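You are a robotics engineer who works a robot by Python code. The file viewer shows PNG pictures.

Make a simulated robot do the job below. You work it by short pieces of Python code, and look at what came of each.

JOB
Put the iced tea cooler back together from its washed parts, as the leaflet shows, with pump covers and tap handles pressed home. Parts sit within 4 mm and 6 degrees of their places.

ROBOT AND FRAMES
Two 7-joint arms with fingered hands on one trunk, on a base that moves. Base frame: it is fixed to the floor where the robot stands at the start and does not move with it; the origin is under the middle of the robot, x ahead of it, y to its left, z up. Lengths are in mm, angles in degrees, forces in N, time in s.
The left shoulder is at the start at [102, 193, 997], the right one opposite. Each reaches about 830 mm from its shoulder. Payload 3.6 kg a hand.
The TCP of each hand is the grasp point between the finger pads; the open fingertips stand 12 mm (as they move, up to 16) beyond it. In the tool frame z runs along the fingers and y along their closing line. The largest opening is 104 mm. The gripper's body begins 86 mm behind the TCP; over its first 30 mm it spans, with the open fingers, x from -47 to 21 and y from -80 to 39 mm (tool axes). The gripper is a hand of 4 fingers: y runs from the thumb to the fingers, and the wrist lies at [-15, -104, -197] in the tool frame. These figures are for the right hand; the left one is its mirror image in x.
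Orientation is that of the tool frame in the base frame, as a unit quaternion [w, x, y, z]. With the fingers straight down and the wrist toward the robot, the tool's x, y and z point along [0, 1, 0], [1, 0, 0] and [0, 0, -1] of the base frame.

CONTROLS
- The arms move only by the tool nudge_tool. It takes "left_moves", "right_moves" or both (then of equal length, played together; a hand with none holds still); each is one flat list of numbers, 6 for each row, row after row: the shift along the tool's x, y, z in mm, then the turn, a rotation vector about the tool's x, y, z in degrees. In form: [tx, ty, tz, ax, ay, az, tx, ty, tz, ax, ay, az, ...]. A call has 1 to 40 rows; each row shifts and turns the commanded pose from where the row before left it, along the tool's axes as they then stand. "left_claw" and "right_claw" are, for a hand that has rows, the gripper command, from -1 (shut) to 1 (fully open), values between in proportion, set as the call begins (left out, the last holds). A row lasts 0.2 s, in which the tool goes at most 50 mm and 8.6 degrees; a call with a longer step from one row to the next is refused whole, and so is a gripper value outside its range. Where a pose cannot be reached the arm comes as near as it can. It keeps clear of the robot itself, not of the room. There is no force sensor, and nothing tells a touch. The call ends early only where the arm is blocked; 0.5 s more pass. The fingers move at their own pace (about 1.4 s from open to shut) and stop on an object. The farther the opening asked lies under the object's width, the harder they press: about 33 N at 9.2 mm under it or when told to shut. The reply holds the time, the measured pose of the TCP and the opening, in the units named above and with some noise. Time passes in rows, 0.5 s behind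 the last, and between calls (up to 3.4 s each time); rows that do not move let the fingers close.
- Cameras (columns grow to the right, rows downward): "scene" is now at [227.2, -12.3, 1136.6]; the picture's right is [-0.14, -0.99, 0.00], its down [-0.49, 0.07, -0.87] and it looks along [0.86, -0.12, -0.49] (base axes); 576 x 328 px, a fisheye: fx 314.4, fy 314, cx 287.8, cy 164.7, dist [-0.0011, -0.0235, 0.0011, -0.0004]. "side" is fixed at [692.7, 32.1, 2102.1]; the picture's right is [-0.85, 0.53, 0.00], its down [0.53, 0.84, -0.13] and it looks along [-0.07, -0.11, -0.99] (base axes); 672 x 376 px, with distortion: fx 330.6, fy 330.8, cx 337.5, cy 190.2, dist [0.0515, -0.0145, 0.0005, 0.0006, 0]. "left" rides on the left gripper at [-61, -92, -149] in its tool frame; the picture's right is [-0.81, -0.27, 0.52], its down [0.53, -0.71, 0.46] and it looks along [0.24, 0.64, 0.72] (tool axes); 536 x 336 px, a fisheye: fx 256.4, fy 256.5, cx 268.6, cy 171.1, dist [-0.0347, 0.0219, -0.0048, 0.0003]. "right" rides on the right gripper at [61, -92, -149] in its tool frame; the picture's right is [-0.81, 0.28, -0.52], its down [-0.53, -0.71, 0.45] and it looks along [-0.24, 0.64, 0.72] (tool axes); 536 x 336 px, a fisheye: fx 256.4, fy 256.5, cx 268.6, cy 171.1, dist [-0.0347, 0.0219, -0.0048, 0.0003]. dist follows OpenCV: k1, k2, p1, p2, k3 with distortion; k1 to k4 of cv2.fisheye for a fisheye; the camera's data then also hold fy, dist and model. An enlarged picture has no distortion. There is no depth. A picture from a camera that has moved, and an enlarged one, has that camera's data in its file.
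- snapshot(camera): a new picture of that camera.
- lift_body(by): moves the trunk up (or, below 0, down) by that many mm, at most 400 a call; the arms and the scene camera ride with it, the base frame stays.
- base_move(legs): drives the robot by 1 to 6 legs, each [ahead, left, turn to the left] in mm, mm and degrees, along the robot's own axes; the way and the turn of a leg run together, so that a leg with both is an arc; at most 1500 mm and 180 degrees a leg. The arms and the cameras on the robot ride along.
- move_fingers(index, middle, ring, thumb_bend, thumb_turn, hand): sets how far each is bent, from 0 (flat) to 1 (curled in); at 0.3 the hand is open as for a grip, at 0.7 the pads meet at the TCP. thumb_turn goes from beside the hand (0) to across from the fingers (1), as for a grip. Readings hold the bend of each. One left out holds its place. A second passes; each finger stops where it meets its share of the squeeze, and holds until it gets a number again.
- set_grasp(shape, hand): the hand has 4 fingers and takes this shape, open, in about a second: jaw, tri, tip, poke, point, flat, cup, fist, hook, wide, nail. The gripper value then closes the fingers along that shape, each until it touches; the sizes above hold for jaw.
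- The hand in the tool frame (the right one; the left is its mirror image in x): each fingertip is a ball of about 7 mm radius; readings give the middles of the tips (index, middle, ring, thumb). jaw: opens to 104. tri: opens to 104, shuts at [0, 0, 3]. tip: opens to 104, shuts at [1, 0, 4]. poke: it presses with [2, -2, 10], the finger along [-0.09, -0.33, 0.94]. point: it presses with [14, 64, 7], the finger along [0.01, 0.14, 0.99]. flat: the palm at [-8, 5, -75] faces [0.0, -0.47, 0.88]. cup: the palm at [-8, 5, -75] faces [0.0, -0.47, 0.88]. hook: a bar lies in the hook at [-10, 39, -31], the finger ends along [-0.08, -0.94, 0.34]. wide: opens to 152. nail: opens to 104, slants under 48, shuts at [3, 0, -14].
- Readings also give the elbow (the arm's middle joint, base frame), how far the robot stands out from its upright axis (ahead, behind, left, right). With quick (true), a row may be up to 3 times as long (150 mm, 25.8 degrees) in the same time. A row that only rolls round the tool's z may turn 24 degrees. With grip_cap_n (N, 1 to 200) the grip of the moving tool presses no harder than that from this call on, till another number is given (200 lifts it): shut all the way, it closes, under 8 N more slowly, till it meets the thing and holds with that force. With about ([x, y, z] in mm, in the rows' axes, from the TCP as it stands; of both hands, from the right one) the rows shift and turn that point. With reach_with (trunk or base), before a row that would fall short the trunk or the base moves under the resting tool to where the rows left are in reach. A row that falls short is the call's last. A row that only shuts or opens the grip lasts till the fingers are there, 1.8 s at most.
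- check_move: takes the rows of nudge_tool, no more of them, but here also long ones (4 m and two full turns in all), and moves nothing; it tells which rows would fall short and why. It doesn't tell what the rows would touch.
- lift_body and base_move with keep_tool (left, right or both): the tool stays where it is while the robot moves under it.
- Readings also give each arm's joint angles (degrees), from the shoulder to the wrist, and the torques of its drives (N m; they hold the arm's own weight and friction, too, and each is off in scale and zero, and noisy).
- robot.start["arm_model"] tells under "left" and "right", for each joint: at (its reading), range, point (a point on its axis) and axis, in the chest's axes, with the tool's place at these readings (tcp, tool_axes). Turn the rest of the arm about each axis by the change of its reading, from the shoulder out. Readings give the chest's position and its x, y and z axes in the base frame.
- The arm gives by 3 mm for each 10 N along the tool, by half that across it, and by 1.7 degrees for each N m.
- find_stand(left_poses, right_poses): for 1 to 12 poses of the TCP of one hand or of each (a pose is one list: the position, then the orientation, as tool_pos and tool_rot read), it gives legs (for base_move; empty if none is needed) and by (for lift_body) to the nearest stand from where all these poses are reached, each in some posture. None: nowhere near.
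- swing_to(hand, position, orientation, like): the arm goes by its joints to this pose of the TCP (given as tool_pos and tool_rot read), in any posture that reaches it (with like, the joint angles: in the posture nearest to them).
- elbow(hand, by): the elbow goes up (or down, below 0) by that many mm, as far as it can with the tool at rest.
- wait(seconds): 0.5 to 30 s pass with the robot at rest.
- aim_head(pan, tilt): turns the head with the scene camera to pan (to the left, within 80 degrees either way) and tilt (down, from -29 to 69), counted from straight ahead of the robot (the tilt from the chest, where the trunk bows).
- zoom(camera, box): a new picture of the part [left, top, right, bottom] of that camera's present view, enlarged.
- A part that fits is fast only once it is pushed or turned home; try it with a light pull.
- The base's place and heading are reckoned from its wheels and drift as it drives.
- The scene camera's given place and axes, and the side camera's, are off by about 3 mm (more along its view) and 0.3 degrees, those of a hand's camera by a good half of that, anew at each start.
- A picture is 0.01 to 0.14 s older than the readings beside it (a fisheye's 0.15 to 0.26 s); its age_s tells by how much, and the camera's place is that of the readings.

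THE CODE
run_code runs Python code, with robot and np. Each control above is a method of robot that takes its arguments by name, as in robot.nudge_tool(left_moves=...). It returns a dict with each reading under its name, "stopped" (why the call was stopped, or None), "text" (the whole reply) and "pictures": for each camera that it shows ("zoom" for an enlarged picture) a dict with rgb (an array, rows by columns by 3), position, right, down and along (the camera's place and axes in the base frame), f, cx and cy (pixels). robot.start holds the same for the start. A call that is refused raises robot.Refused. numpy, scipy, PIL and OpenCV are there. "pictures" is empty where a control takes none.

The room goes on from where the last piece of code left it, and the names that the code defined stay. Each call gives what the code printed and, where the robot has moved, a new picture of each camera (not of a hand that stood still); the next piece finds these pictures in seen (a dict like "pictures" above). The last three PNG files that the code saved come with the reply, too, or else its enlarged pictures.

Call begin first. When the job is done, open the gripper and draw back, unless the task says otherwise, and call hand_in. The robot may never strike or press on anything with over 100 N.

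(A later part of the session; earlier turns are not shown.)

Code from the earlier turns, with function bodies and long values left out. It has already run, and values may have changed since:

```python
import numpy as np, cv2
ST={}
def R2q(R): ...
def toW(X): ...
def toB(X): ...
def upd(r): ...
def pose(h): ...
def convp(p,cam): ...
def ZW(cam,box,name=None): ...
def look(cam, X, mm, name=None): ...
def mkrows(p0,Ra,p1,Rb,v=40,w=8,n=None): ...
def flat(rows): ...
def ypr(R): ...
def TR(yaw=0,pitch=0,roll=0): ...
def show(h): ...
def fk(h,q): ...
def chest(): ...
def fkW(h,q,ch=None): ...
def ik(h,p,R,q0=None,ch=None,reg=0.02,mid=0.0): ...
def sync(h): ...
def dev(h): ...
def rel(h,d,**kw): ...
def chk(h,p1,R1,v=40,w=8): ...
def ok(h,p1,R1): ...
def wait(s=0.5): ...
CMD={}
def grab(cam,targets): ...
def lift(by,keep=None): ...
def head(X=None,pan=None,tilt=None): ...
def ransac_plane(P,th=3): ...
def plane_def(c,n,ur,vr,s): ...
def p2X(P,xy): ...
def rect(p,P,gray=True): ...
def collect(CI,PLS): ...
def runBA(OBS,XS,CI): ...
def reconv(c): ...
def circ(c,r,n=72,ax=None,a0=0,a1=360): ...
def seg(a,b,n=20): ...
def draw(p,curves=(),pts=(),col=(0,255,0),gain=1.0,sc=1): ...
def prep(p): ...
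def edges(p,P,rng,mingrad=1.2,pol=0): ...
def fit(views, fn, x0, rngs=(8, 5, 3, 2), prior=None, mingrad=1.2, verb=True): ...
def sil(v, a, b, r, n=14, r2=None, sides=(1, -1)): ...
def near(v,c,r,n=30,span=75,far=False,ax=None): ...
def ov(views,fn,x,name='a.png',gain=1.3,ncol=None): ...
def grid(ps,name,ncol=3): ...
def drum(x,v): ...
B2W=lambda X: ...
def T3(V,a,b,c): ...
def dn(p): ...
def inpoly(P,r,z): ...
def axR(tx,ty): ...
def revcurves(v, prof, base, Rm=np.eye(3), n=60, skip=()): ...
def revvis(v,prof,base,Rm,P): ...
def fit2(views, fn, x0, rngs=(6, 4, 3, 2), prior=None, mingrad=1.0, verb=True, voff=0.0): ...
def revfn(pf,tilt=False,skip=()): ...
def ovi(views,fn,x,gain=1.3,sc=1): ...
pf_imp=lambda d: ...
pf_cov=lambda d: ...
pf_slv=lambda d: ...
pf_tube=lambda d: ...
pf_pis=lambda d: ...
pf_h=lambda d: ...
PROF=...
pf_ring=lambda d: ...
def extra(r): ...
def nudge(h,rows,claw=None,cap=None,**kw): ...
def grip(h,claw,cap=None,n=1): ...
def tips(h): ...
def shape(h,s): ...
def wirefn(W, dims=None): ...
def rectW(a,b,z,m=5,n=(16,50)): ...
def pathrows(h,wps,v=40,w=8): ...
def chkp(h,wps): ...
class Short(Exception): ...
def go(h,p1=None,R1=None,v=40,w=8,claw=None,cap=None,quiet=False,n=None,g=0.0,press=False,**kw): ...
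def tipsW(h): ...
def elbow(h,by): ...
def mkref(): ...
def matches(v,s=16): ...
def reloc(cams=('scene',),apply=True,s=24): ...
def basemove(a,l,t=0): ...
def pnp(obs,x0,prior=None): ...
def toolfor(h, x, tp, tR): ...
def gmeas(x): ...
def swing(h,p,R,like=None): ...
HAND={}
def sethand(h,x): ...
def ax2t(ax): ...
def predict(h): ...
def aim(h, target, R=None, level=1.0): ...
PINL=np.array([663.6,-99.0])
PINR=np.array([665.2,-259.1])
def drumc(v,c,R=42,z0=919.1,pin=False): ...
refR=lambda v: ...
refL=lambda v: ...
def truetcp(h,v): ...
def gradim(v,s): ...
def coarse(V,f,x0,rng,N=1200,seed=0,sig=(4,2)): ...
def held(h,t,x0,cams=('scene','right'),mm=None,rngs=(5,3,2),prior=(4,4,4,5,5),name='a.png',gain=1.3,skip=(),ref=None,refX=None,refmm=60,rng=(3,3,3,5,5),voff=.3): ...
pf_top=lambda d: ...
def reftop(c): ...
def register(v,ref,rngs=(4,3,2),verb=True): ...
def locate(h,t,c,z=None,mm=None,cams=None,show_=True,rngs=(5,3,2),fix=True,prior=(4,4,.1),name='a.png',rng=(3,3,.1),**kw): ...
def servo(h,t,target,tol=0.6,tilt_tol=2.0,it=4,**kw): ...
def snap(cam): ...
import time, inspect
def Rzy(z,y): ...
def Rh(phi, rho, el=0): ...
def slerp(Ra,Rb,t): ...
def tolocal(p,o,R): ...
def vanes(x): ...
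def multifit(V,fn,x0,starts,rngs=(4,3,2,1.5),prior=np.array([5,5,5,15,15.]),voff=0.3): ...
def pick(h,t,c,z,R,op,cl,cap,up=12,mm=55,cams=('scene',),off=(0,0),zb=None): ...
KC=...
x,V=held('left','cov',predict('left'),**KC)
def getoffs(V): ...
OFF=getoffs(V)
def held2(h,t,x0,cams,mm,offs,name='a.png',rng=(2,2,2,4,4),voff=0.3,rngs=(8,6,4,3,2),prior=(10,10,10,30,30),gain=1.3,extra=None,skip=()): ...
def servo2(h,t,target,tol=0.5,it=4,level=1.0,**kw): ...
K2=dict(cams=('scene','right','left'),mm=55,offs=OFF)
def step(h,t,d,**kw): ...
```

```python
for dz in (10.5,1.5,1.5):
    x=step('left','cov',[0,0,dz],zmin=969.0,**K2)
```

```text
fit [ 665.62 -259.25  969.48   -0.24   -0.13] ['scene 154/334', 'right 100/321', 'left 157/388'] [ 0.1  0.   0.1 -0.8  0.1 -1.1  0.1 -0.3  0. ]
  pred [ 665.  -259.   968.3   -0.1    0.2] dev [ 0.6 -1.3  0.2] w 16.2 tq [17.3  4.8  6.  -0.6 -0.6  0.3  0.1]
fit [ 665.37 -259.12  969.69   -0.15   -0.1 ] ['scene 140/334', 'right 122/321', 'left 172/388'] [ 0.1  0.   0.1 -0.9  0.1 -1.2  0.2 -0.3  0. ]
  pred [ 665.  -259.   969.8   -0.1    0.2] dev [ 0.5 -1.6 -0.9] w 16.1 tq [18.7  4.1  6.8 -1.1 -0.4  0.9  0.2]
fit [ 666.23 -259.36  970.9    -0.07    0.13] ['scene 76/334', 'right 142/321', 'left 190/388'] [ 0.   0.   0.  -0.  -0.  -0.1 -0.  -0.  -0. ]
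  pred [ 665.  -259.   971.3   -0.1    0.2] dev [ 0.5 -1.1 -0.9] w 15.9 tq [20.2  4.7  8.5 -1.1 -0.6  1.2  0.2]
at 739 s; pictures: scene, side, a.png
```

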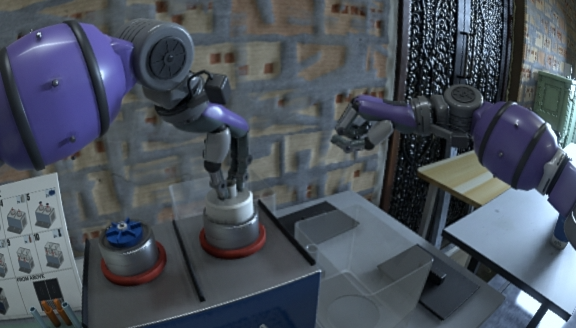

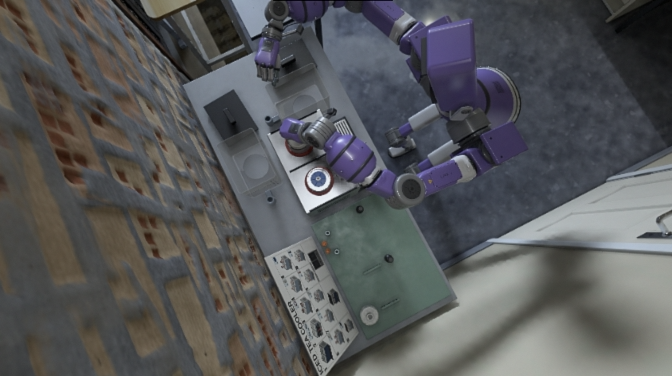

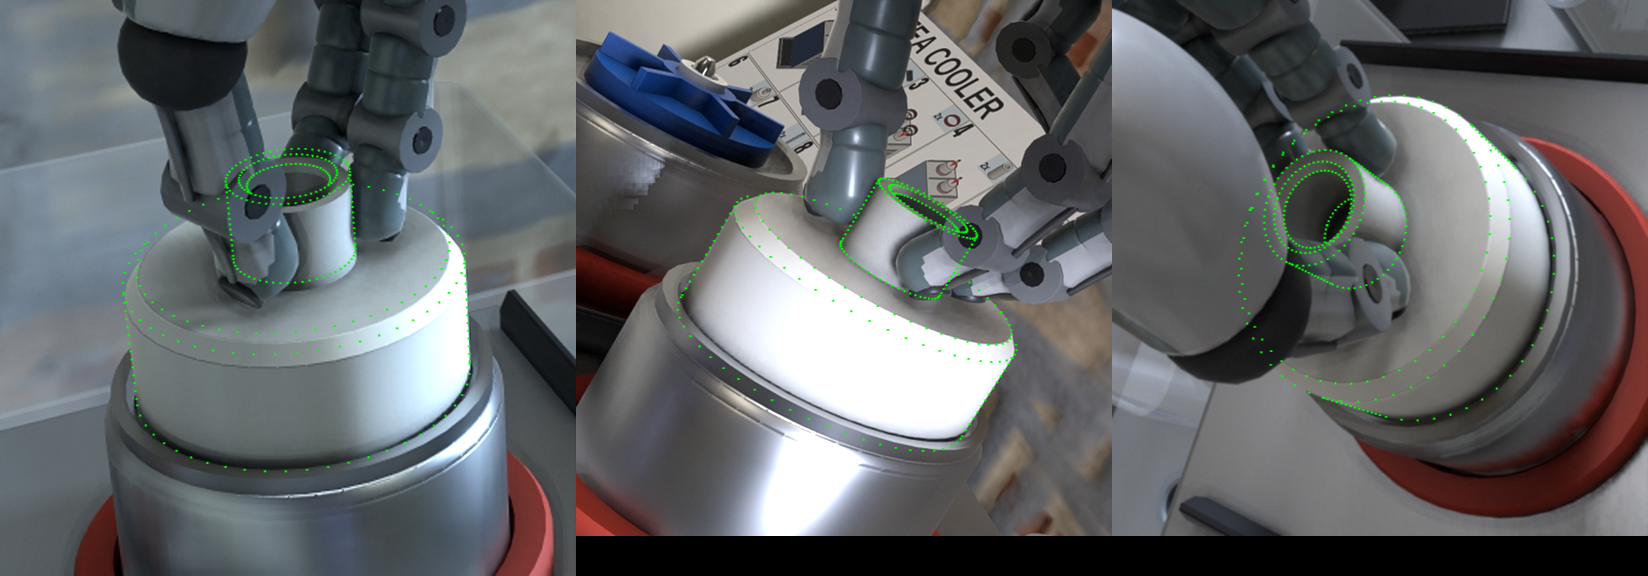

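```python
rel('left',[0,0,-8],v=2,press=True,quiet=True)
rel('left',[0,0,6],v=3,press=True,quiet=True)
grip('left',-0.25,n=4)
rel('left',[0,0,50],v=10,quiet=True)
wait(0.5)
x,V=held2('left','cov',[PINR[0],PINR[1],969.2,0,0],name='b.png',**K2)
go('left',[665,-30,1065],TR(-35,0,0),quiet=True)
go('left',[690,330,1000],TR(0,0,0),quiet=True)
go('left',[716.7,432.5,815],TR(10,0,0),v=30,g=0.6)
head(np.array([717,432,755.]))
wait(0.5)
c=locate('left','cov',(716.7,432.5),mm=55,cams=('scene','left'),fix=False)
print(ST['stands out'])
```

```text
left p [ 662.9 -260.7 1012.9] ypr [-49.78  -0.76   0.12] w 16.0 elb [ 466.   78. 1154.] q [140, 4, -87, 69, 92, -63, 18]
   dev [-0.4 -1.3  6.1] [-0.23 -0.13  0.23]
fit [ 665.84 -259.36  969.06    0.01    0.06] ['scene 234/334', 'right 82/321', 'left 180/392'] [-0.  -0.1 -0.  -0.3  0.1  0.   0.5  0.6 -0. ]
left p [718.3 431.9 815.6] ypr [ 9.83 -0.01  0.16] w 39.3 elb [ 339.  341. 1049.] q [118, 60, -92, 49, 94, -46, -3]
   dev [ 1.6 -0.6  0.6] [ 0.16  0.02 -0.17]
fit [716.63 432.03 725.68] ['scene 239/341', 'left 226/393'] [-0.   0.   0.   0.1 -0.4  1. ]
 true-cmd [ 1.  -1.7  1.3] read-cmd [ 0.5 -0.1  0.5]
[706.0, 285.0, 590.0, 592.0]
at 753 s; pictures: scene, left, side, b.png, a.png
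```

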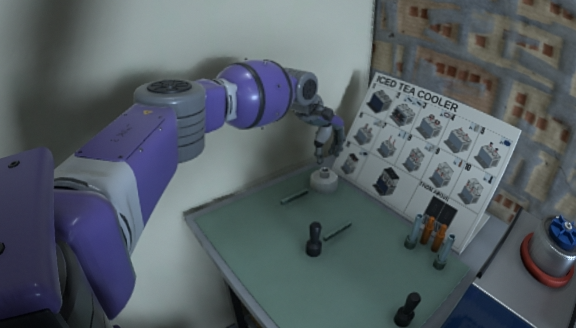

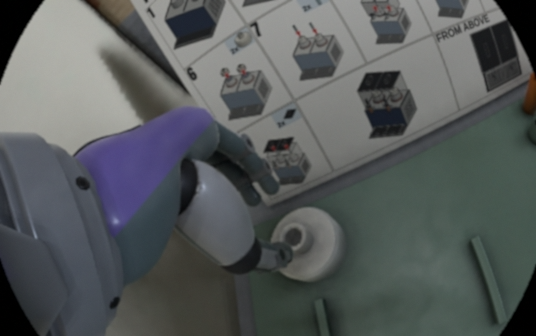

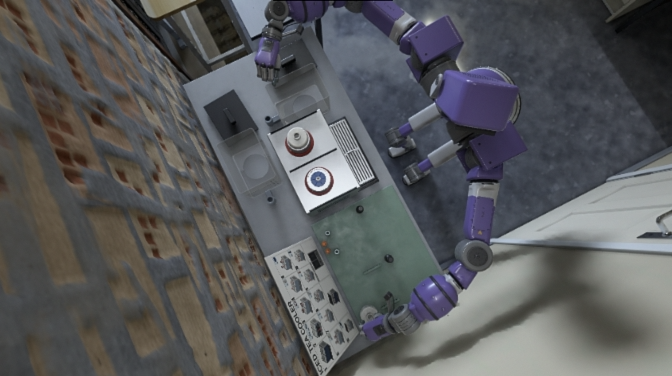

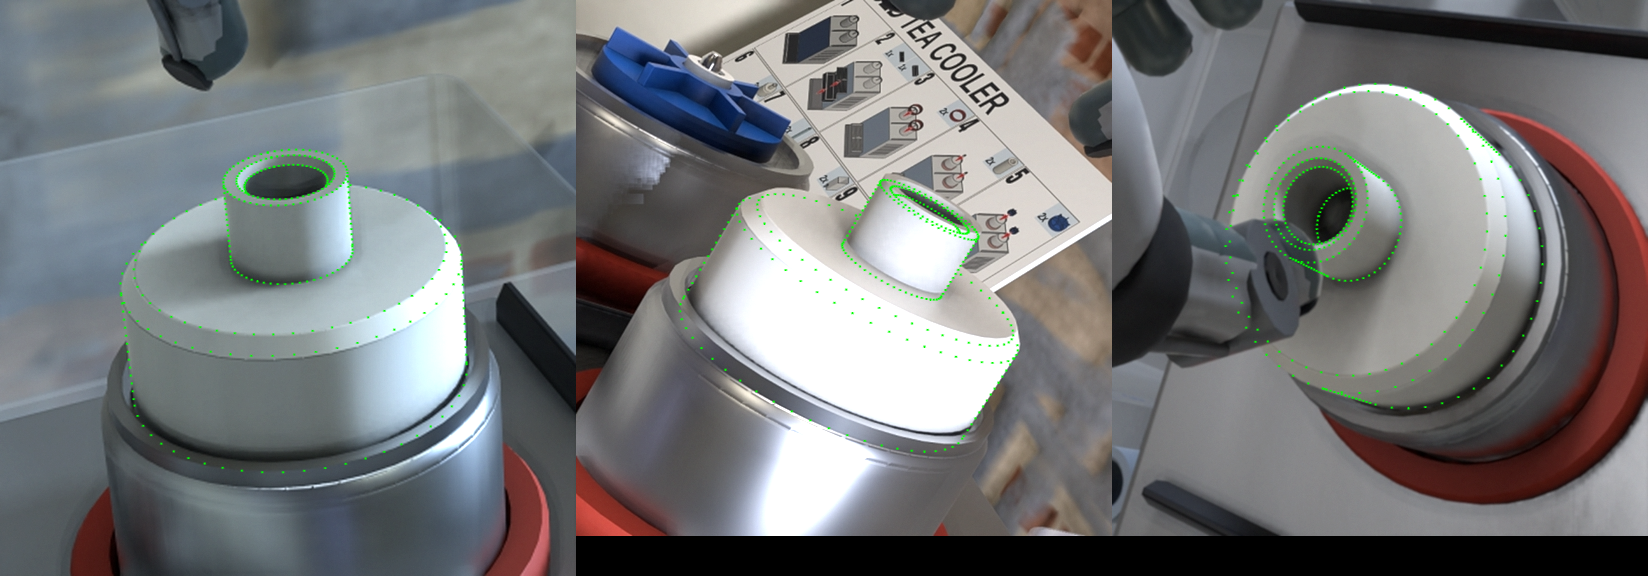

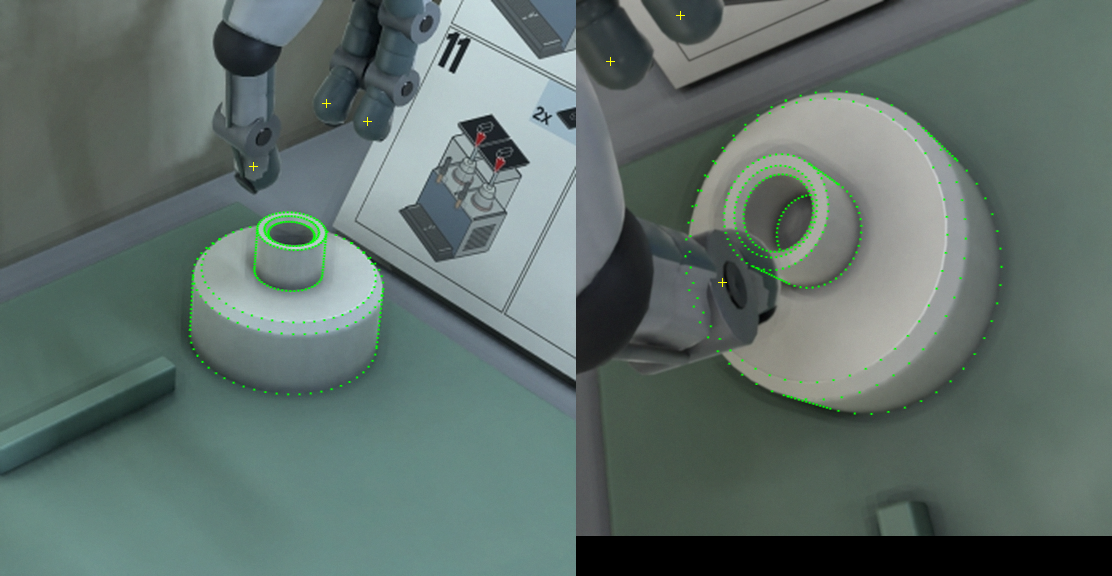

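```python
x=pick('left','cov',c,767.7,TR(10,0,0),-0.25,-1,14)
Ri=CMD['left'][1]
go('left',[700,420,890],Ri,v=22,quiet=True)
go('left',[670,250,1062],TR(-15,0,0),v=28,quiet=True); print(ST['left_gripper_width'])
go('left',[662,-100,1057],TR(-45,0,0),v=30,g=0.6)
go('right',[655,-365,1050],TR(50,-40,0))
head(np.array([PINL[0],PINL[1],995]))
wait(0.5)
KC.update(ref=reftop(PINL),refX=np.array([PINL[0],PINL[1],975]))
x,V=held('left','cov',predict('left'),**KC)
sethand('left',x); print(HAND['left'])
OFF=getoffs(V); OFF.pop('left'); K2['offs']=OFF; print(OFF)
```

```text
left p [717.8 431.  767.4] ypr [10.15 -0.08 -0.08] w 14.3 elb [ 343.  337. 1028.] q [112, 59, -90, 46, 96, -40, -5]
[[-8.5, 8.4, 4.4], [8.8, 14.2, 4.3], [24.7, -6.0, -65.0], [-0.4, -18.0, 3.0]]
fit [715.28 432.36 736.59  -2.11   0.58] ['scene 161/339', 'left 163/387'] [-0.1  0.1  0.   0.9 -0.7 -0. ]
left p [716.  431.  779.4] ypr [10.07 -0.08 -0.08] w 14.7 elb [ 342.  336. 1028.] q [113, 59, -90, 47, 95, -42, -4]
(array([ 0.56, -1.27, 43.11]), array([ 0.03,  0.02, -1.  ]))
13.0
left p [ 661.6 -100.5 1054.6] ypr [-44.96  -0.18   0.18] w 14.1 elb [ 434.  210. 1165.] q [144, 29, -84, 85, 97, -70, 15]
   dev [-0.4 -0.5 -2.4] [-0.01 -0.26  0.04]
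right p [ 655.2 -364.2 1050.8] ypr [ 49.86 -39.76  -0.05] w 0.0 elb [ 260. -599. 1067.] q [116, 77, -68, 97, 138, -40, -48]
   dev [0.2 0.8 0.8] [-0.21  0.13 -0.17]
 reg scene [0.2 0.3 0.2] 105 / 249
 reg right [ 0.6  0.1 -1.1] 92 / 241
fit [ 664.73  -95.17 1013.27    0.24   -0.  ] ['scene 175/329', 'right 135/309', 'left 187/388'] [ 0.   0.1  0.   0.2 -0.1 -0.1 -0.4 -0.8 -0.4]
(array([ 5.62, -1.6 , 42.29]), array([-0.,  0., -1.]))
{'scene': array([-0.2 , -0.32, -0.19]), 'right': array([-0.64, -0.1 ,  1.08])}
at 770 s; pictures: scene, right, left, side, a.png
```

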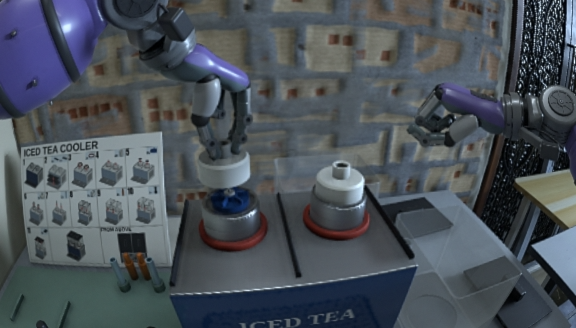

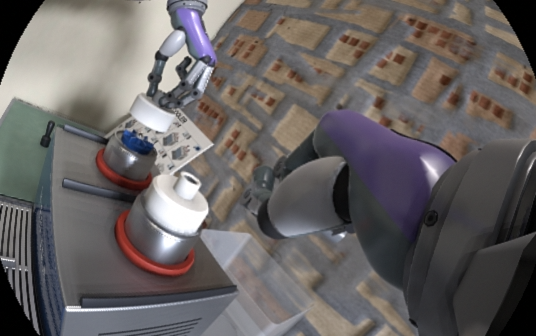

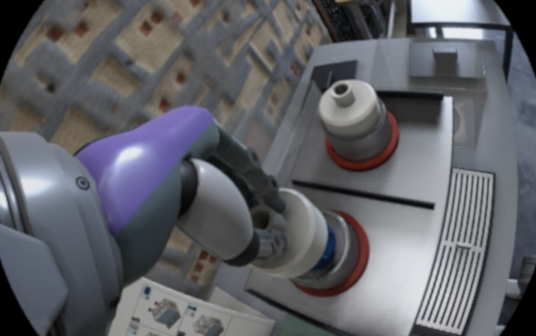

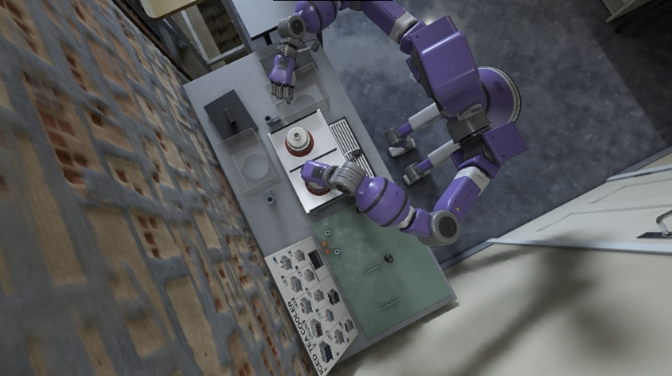

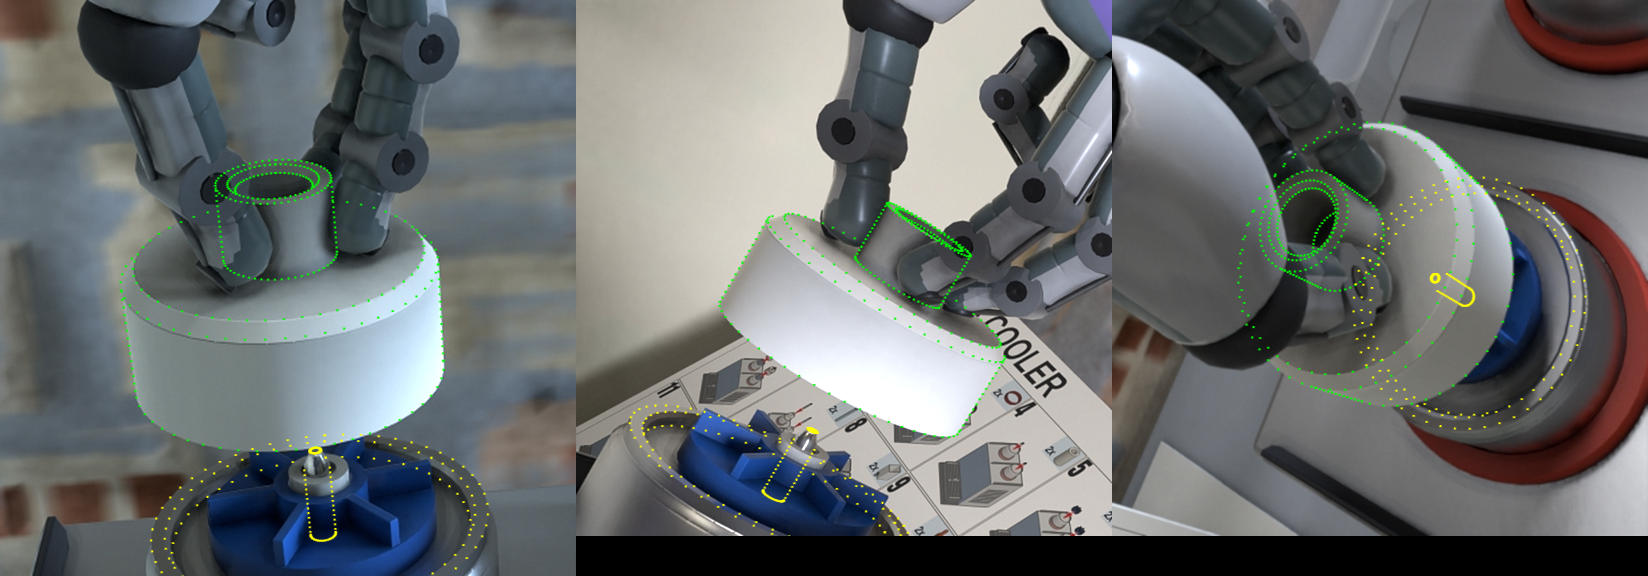

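```python
x=servo2('left','cov',[PINL[0],PINL[1],992],it=1,**K2)
x=servo2('left','cov',[PINL[0],PINL[1],977],tol=0.8,it=3,**K2)
print(HAND['left'],tips('left').round(1).tolist())
if np.linalg.norm(x[:2]-np.array(PINL[:2]))<1.2:
    for dz in (-4.5,-4):
        x=step('left','cov',[0,0,dz],zmin=969.3,**K2)
```

```text
fit [664.06 -99.89 992.57   0.28  -0.13] ['scene 176/329', 'right 163/315', 'left 184/388'] [ 0.   0.1  0.   0.2 -0.1 -0.2 -0.4 -0.5 -0. ]
fit [663.16 -98.99 976.85  -0.08   0.49] ['scene 178/332', 'right 164/319', 'left 177/388'] [ 0.  -0.   0.1  0.3 -0.2 -0.2 -0.6  0.2 -0.4]
(array([ 5.02, -0.96, 41.88]), array([ 0.  ,  0.01, -1.  ])) [[-7.8, 9.4, 3.6], [9.4, 14.5, 4.0], [24.6, -3.6, -65.6], [0.9, -17.3, 2.8]]
fit [662.98 -99.27 972.72  -0.13   0.44] ['scene 186/332', 'right 140/319', 'left 174/388'] [ 0.   0.1  0.   0.2 -0.2 -0.1 -0.3 -0.5 -0.1]
  pred [663.2 -99.  972.3  -0.1   0.5] dev [-0.  -1.1  1.7] w 14.4 tq [17.3  1.2  6.9  0.2 -0.1  0.6  0.2]
fit [663.38 -99.1  969.38  -0.09   0.22] ['scene 159/333', 'right 134/319', 'left 152/388'] [-0.  -0.  -0.  -0.1  0.   0.1  0.1  0.2 -0.1]
  pred [663.2 -99.  968.3  -0.1   0.5] dev [ 1.4 -0.3  1.6] w 14.3 tq [15.8  0.4  6.4  0.2  0.   0.4  0.2]
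at 777 s; pictures: scene, left, side, a.png
```

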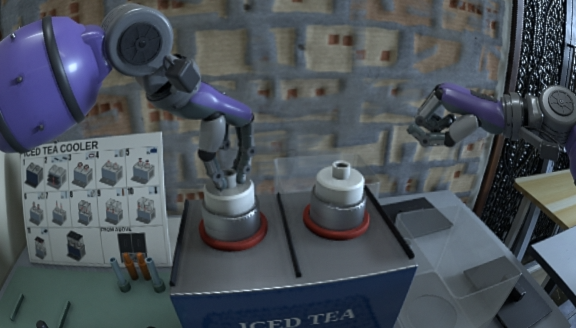

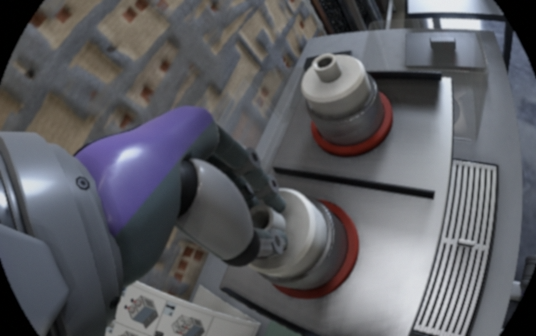

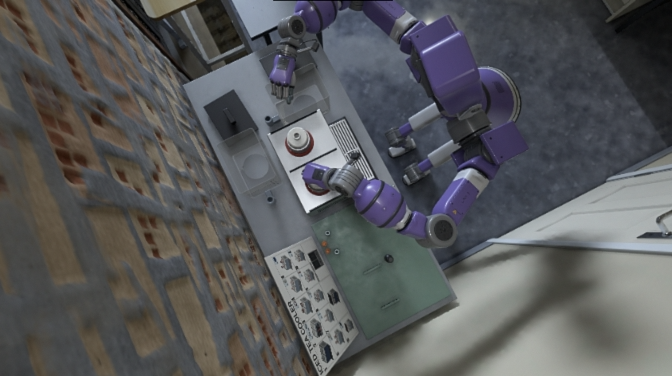

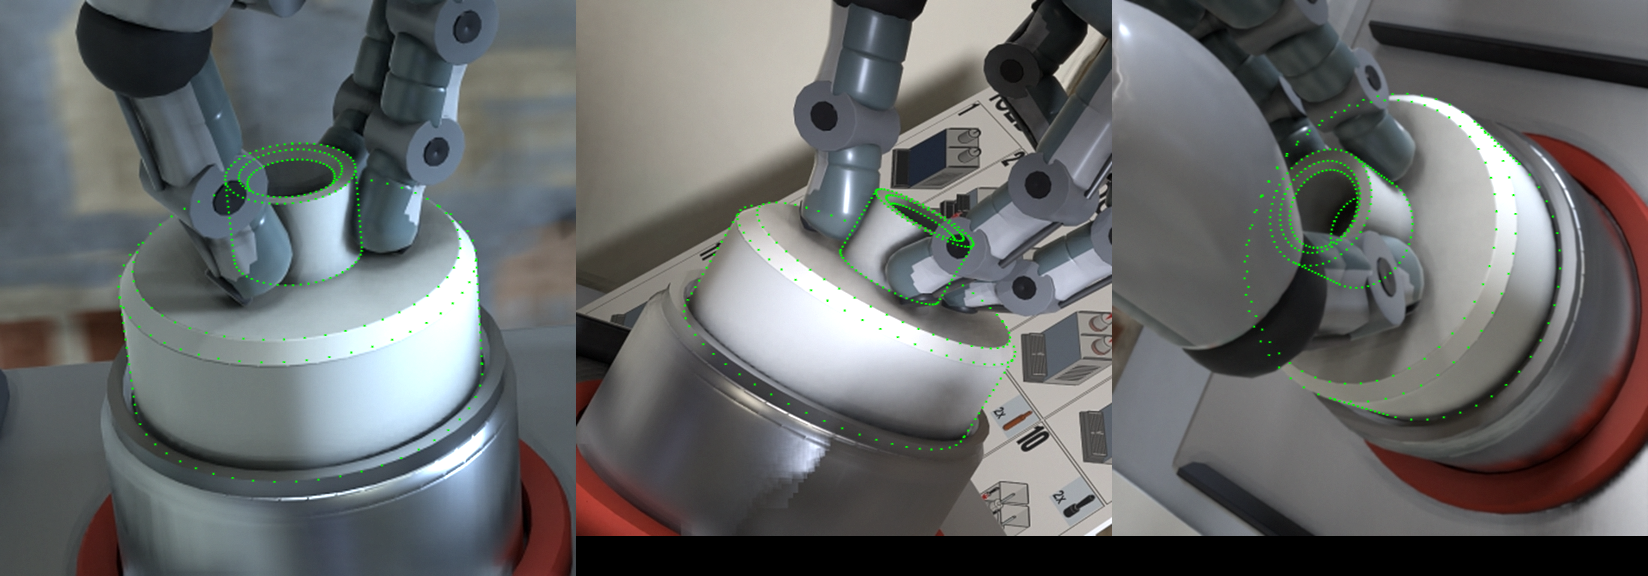

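```python
K2s={**K2,'cams':('scene',),'rng':(0.5,0.5,2,1,1),'prior':(0.5,0.5,10,1,1)}
for dz in (-5,-5):
    x=step('left','cov',[0,0,dz],zmin=969.0,**K2s)
for dz in (10.5,1.5,1.5):
    x=step('left','cov',[0,0,dz],zmin=969.0,**K2s)
```

```text
left p [ 661.5 -103.2 1011.7] ypr [-44.85  -0.28  -0.59] w 14.8 elb [ 434.  216. 1146.] q [139, 30, -86, 90, 93, -65, 18]
   dev [ 1.2 -0.4  6.4] [-0.09  0.24  0.12]
fit [663.29 -99.11 969.41  -0.16   0.1 ] ['scene 170/333'] [-0. -0. -0.]
  pred [663.2 -99.  963.3  -0.1   0.5] dev [ 1.1 -0.3  6.4] w 14.8 tq [11.6 -0.4  2.8  1.5  0.4 -0.3  0.2]
left p [ 661.5 -103.3 1011.6] ypr [-44.85  -0.28  -0.59] w 14.7 elb [ 434.  216. 1146.] q [139, 30, -86, 89, 93, -65, 17]
   dev [ 1.2 -0.5 11.3] [-0.09  0.24  0.12]
fit [663.35 -99.08 969.36  -0.15   0.07] ['scene 168/333'] [-0.  0. -0.]
  pred [663.2 -99.  958.3  -0.1   0.5] dev [ 1.2 -0.4 11.3] w 14.7 tq [ 8.  -1.   1.   1.3  0.1 -0.4  0.1]
fit [663.34 -99.04 969.36  -0.15   0.17] ['scene 160/333'] [-0. -0.  0.]
  pred [663.2 -99.  968.8  -0.1   0.5] dev [ 1.1 -0.4  1.1] w 14.7 tq [16.4  1.4  6.9  0.3  0.   0.6  0.3]
fit [663.36 -99.06 969.38  -0.14   0.14] ['scene 154/333'] [-0. -0.  0.]
  pred [663.2 -99.  970.3  -0.1   0.5] dev [1.2 0.  0.3] w 14.2 tq [18.5  1.4  8.4 -0.3 -0.3  1.1  0.2]
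fit [663.26 -99.14 969.42  -0.17   0.17] ['scene 152/333'] [-0. -0.  0.]
  pred [663.2 -99.  971.8  -0.1   0.5] dev [ 0.4 -0.6 -0.9] w 13.9 tq [20.4  1.8 10.4 -1.1 -0.4  1.5  0.2]
at 785 s; pictures: scene, side, a.png
```

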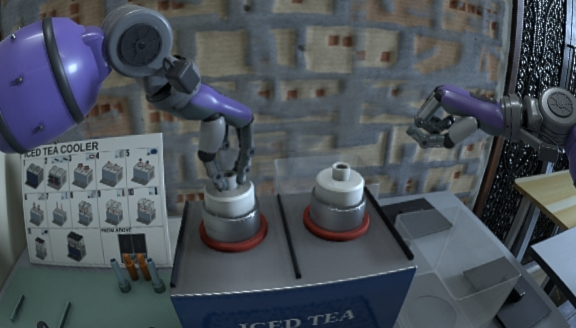

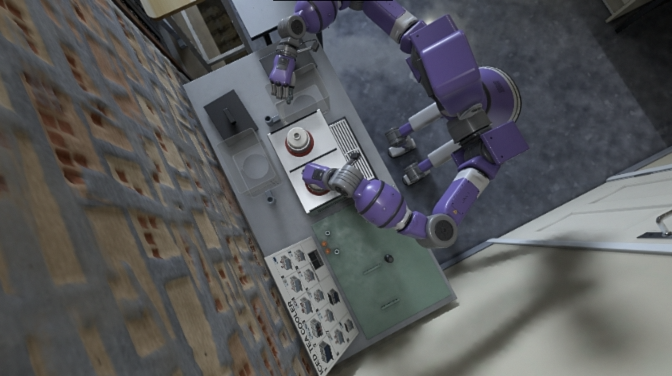

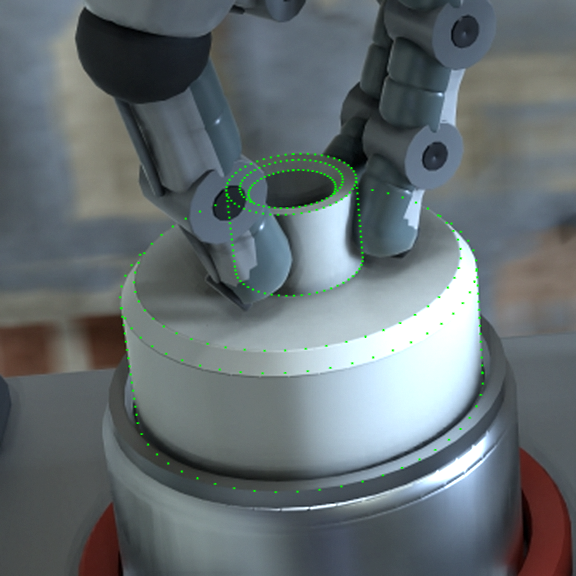

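```python
rel('left',[0,0,-8],v=2,press=True,quiet=True)
rel('left',[0,0,6],v=3,press=True,quiet=True)
grip('left',-0.25,n=4)
rel('left',[0,0,55],v=10,quiet=True)
wait(0.5)
x,V=held2('left','cov',[PINL[0],PINL[1],969.2,0,0],name='b.png',**K2)
go('left',[600,150,1080],TR(-40,0,0),quiet=True)
go('right',[600,-453,1020],TR(90,0,0),quiet=True)
shape('right','wide')
grip('right',0.45,n=5)
head(np.array([590,-453,930.]))
wait(0.5)
print(tips('right').round(1).tolist(), ST['right_gripper_width'], ST['right_bend'], ST["right joints allow a turn about the tool's z of"])
p1=look('scene',[600,-453,1040.],110); p2=look('scene',[600,-453,820.],170); p3=look('right',[600,-453,820.],190)
grid([p1,p2,p3],'a.png',3)
```

```text
left p [ 660.5 -102.6 1011. ] ypr [-44.71  -0.35  -0.37] w 14.0 elb [ 436.  214. 1146.] q [139, 30, -86, 90, 92, -65, 18]
   dev [0.2 0.3 5.2] [0.01 0.03 0.27]
fit [663.36 -99.02 969.34  -0.13   0.11] ['scene 231/334', 'right 180/319', 'left 221/393'] [-0.   0.  -0.  -0.1 -0.   0.   0.3 -0.   0.2]
[[6.1, 62.9, 0.1], [-11.0, 62.3, 1.5], [-27.3, 62.9, -2.0], [-0.3, -62.9, -0.7]] 108.9 [0.28, 0.28, 0.28, 0.37, 0.97] [230.0, -20.0]
at 800 s; pictures: scene, right, left, side, b.png, a.png
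```

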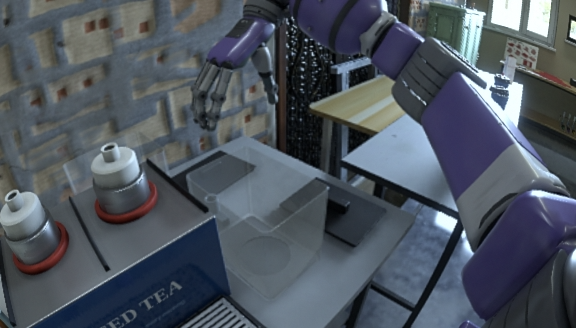

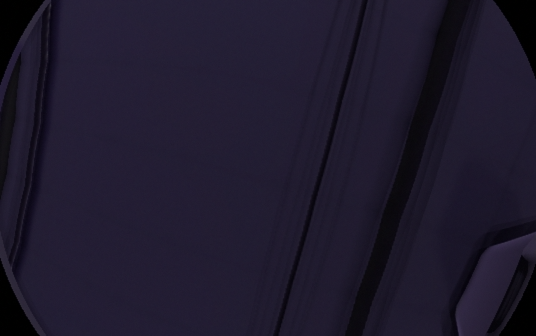

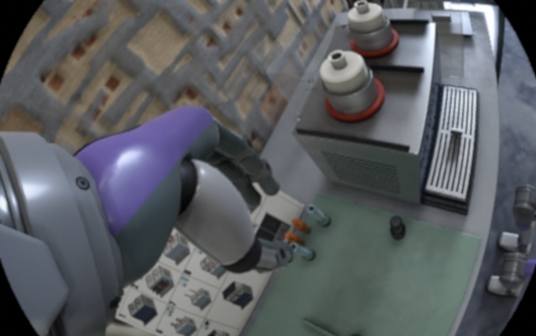

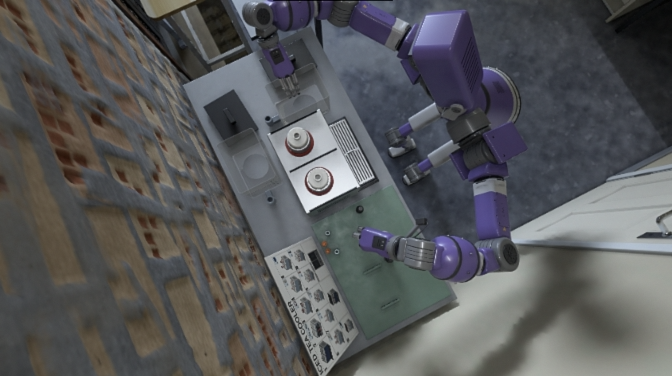

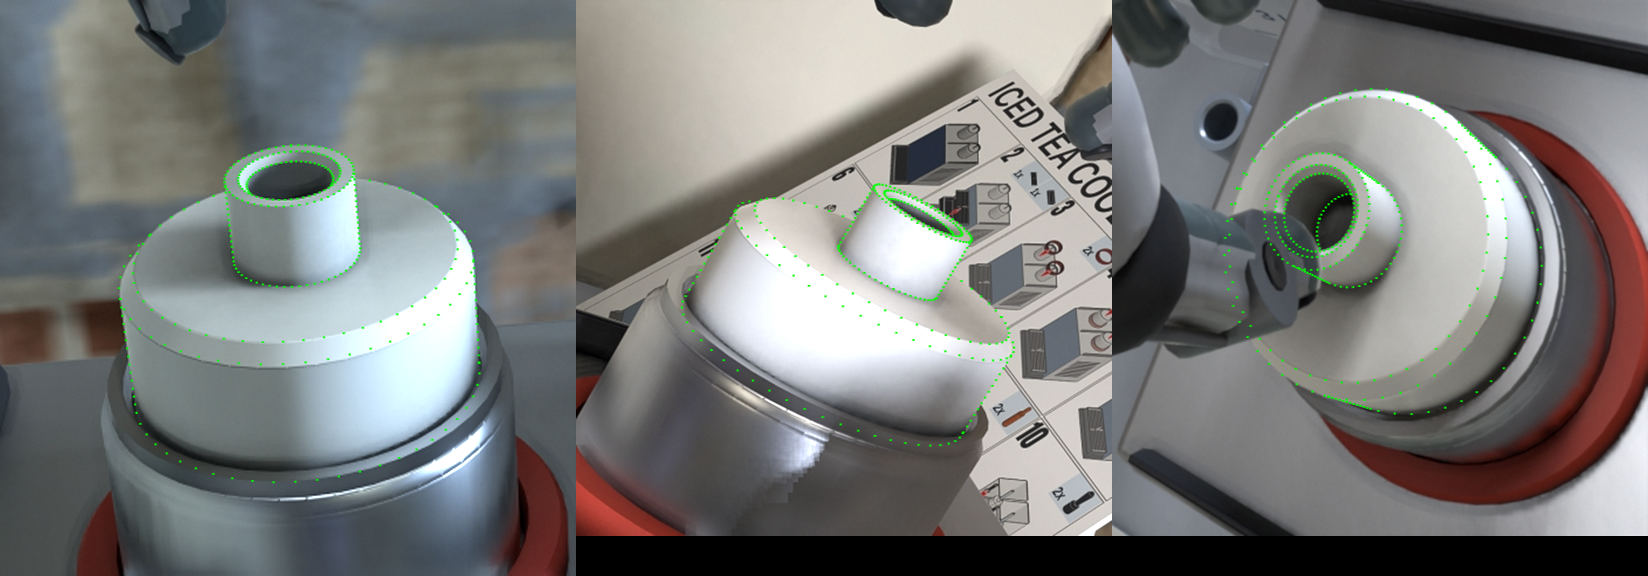

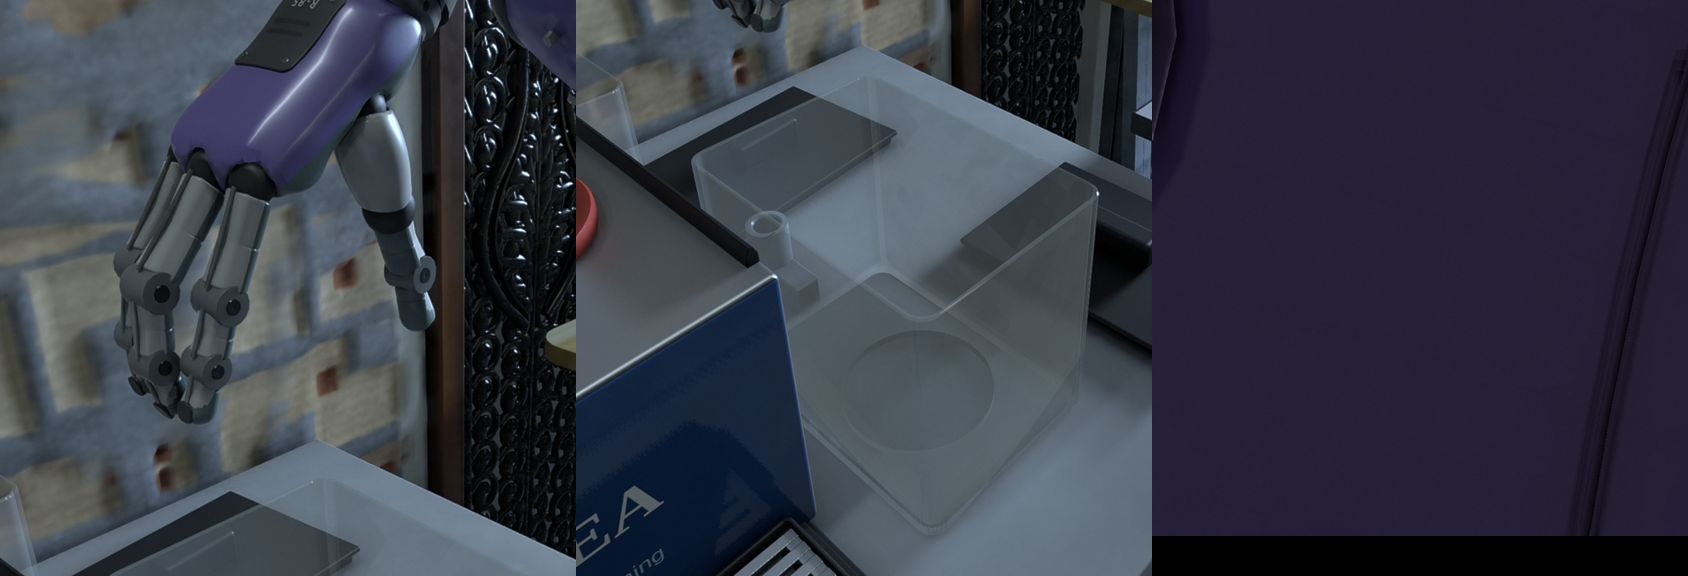

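```python
go('right',[600,-453,1020],TR(50,0,0))
head(np.array([600,-453,1030.]))
ims=[]
for cl in (0.45,0.95):
    grip('right',cl,n=5); wait(0.5)
    print(tips('right').round(1).tolist(), ST['right_gripper_width'], ST['right_bend'])
    p=look('scene',[600,-453,1055.],105)
    pr,Rr=pose('right')
    cv=[pr+np.array([[0,y,z] for z in np.linspace(-80,15,40)])@Rr.T for y in (-71,71)]+[pr+np.array([[0,y,z] for y in np.linspace(-90,90,60)])@Rr.T for z in (0,-40)]
    ims.append(draw(p,curves=cv,gain=1.5))
ims.append(look('right',[600,-453,820.],200))
grid(ims,'a.png',3)
```

```text
right p [ 602.  -451.7 1021.6] ypr [49.87  0.38 -0.28] w 108.9 elb [ 289. -589. 1095.] q [131, 71, -71, 87, 110, -84, -30]
   dev [2.  1.3 1.6] [-0.47  0.03 -0.13]
[[6.1, 62.9, 0.1], [-11.0, 62.3, 1.5], [-27.3, 62.9, -2.0], [-0.3, -62.9, -0.7]] 108.9 [0.28, 0.28, 0.28, 0.37, 0.97]
[[5.4, 80.7, -13.0], [-11.5, 81.3, -12.2], [-27.7, 81.7, -15.7], [-0.3, -82.3, -11.8]] 147.3 [0.16, 0.17, 0.14, 0.0, 1.0]
at 807 s; pictures: scene, right, side, a.png
```

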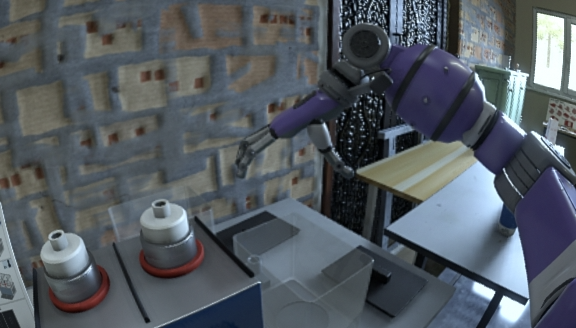

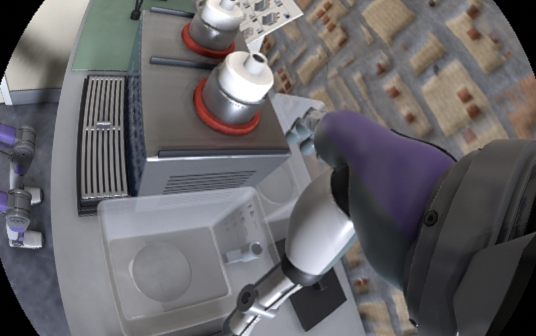

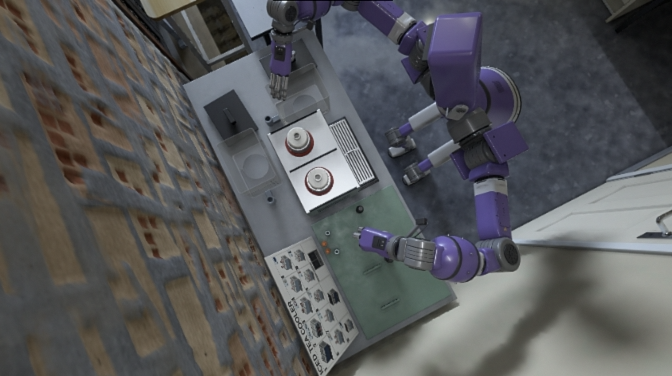

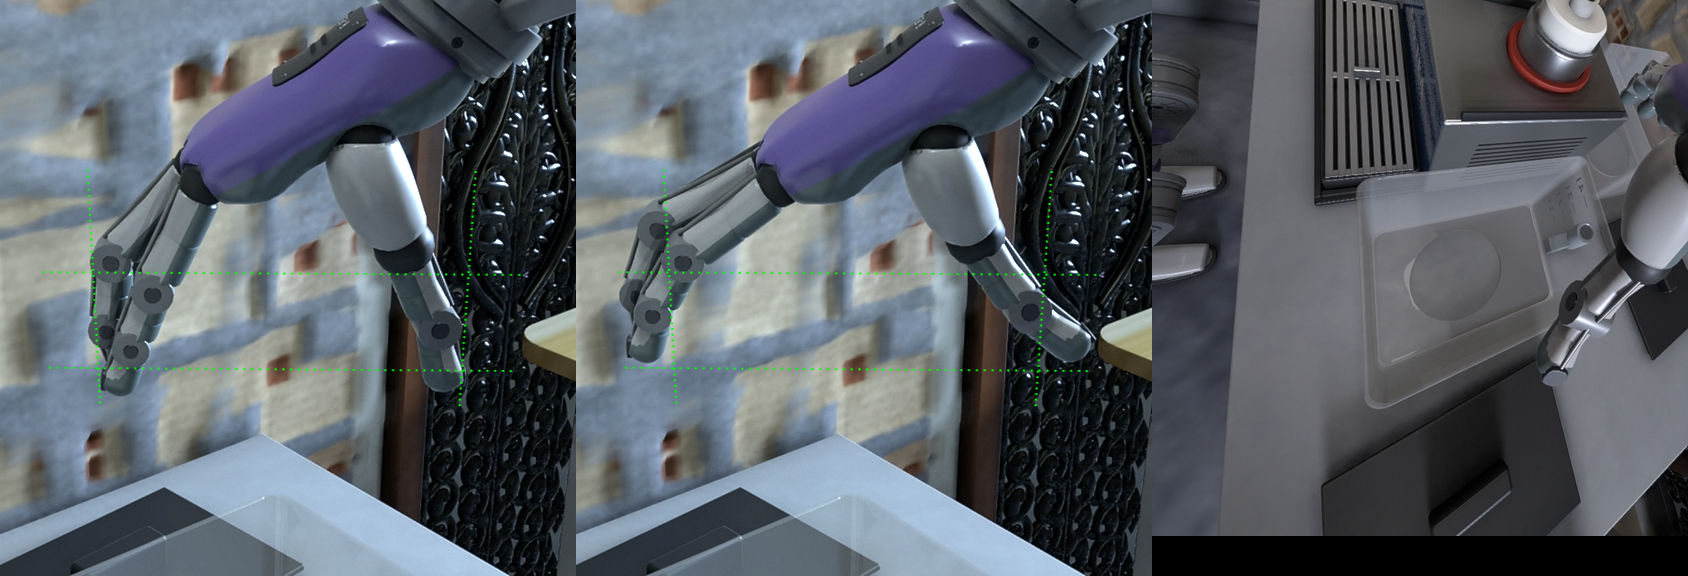

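```python
grip('right',0.0,n=4)
go('right',[640,-430,1010],TR(50,0,0),quiet=True)
head(np.array([620,-453,820.])); wait(0.5)
pa=look('scene',[600,-453,815.],160); pb=look('right',[600,-453,810.],175); pc=look('side',[600,-453,810.],175)
def enh(p,lo=2,hi=98):
    a=p['rgb'].astype(float); l,h=np.percentile(a,[lo,hi]); q=dict(p); q['rgb']=np.clip((a-l)/(h-l)*255,0,255).astype(np.uint8); return q
grid([enh(pa),enh(pb),enh(pc)],'a.png',3)
ta=look('scene',[720,-453,765.],50); tb=look('right',[720,-453,765.],50); tc=look('side',[720,-453,765.],60)
grid([enh(ta),enh(tb),enh(tc)],'b.png',3)
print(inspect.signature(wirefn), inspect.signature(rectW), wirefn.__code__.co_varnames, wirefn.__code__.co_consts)
```

```text
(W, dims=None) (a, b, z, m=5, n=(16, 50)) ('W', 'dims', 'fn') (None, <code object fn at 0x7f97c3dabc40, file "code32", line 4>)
at 813 s; pictures: scene, right, side, a.png, b.png
```

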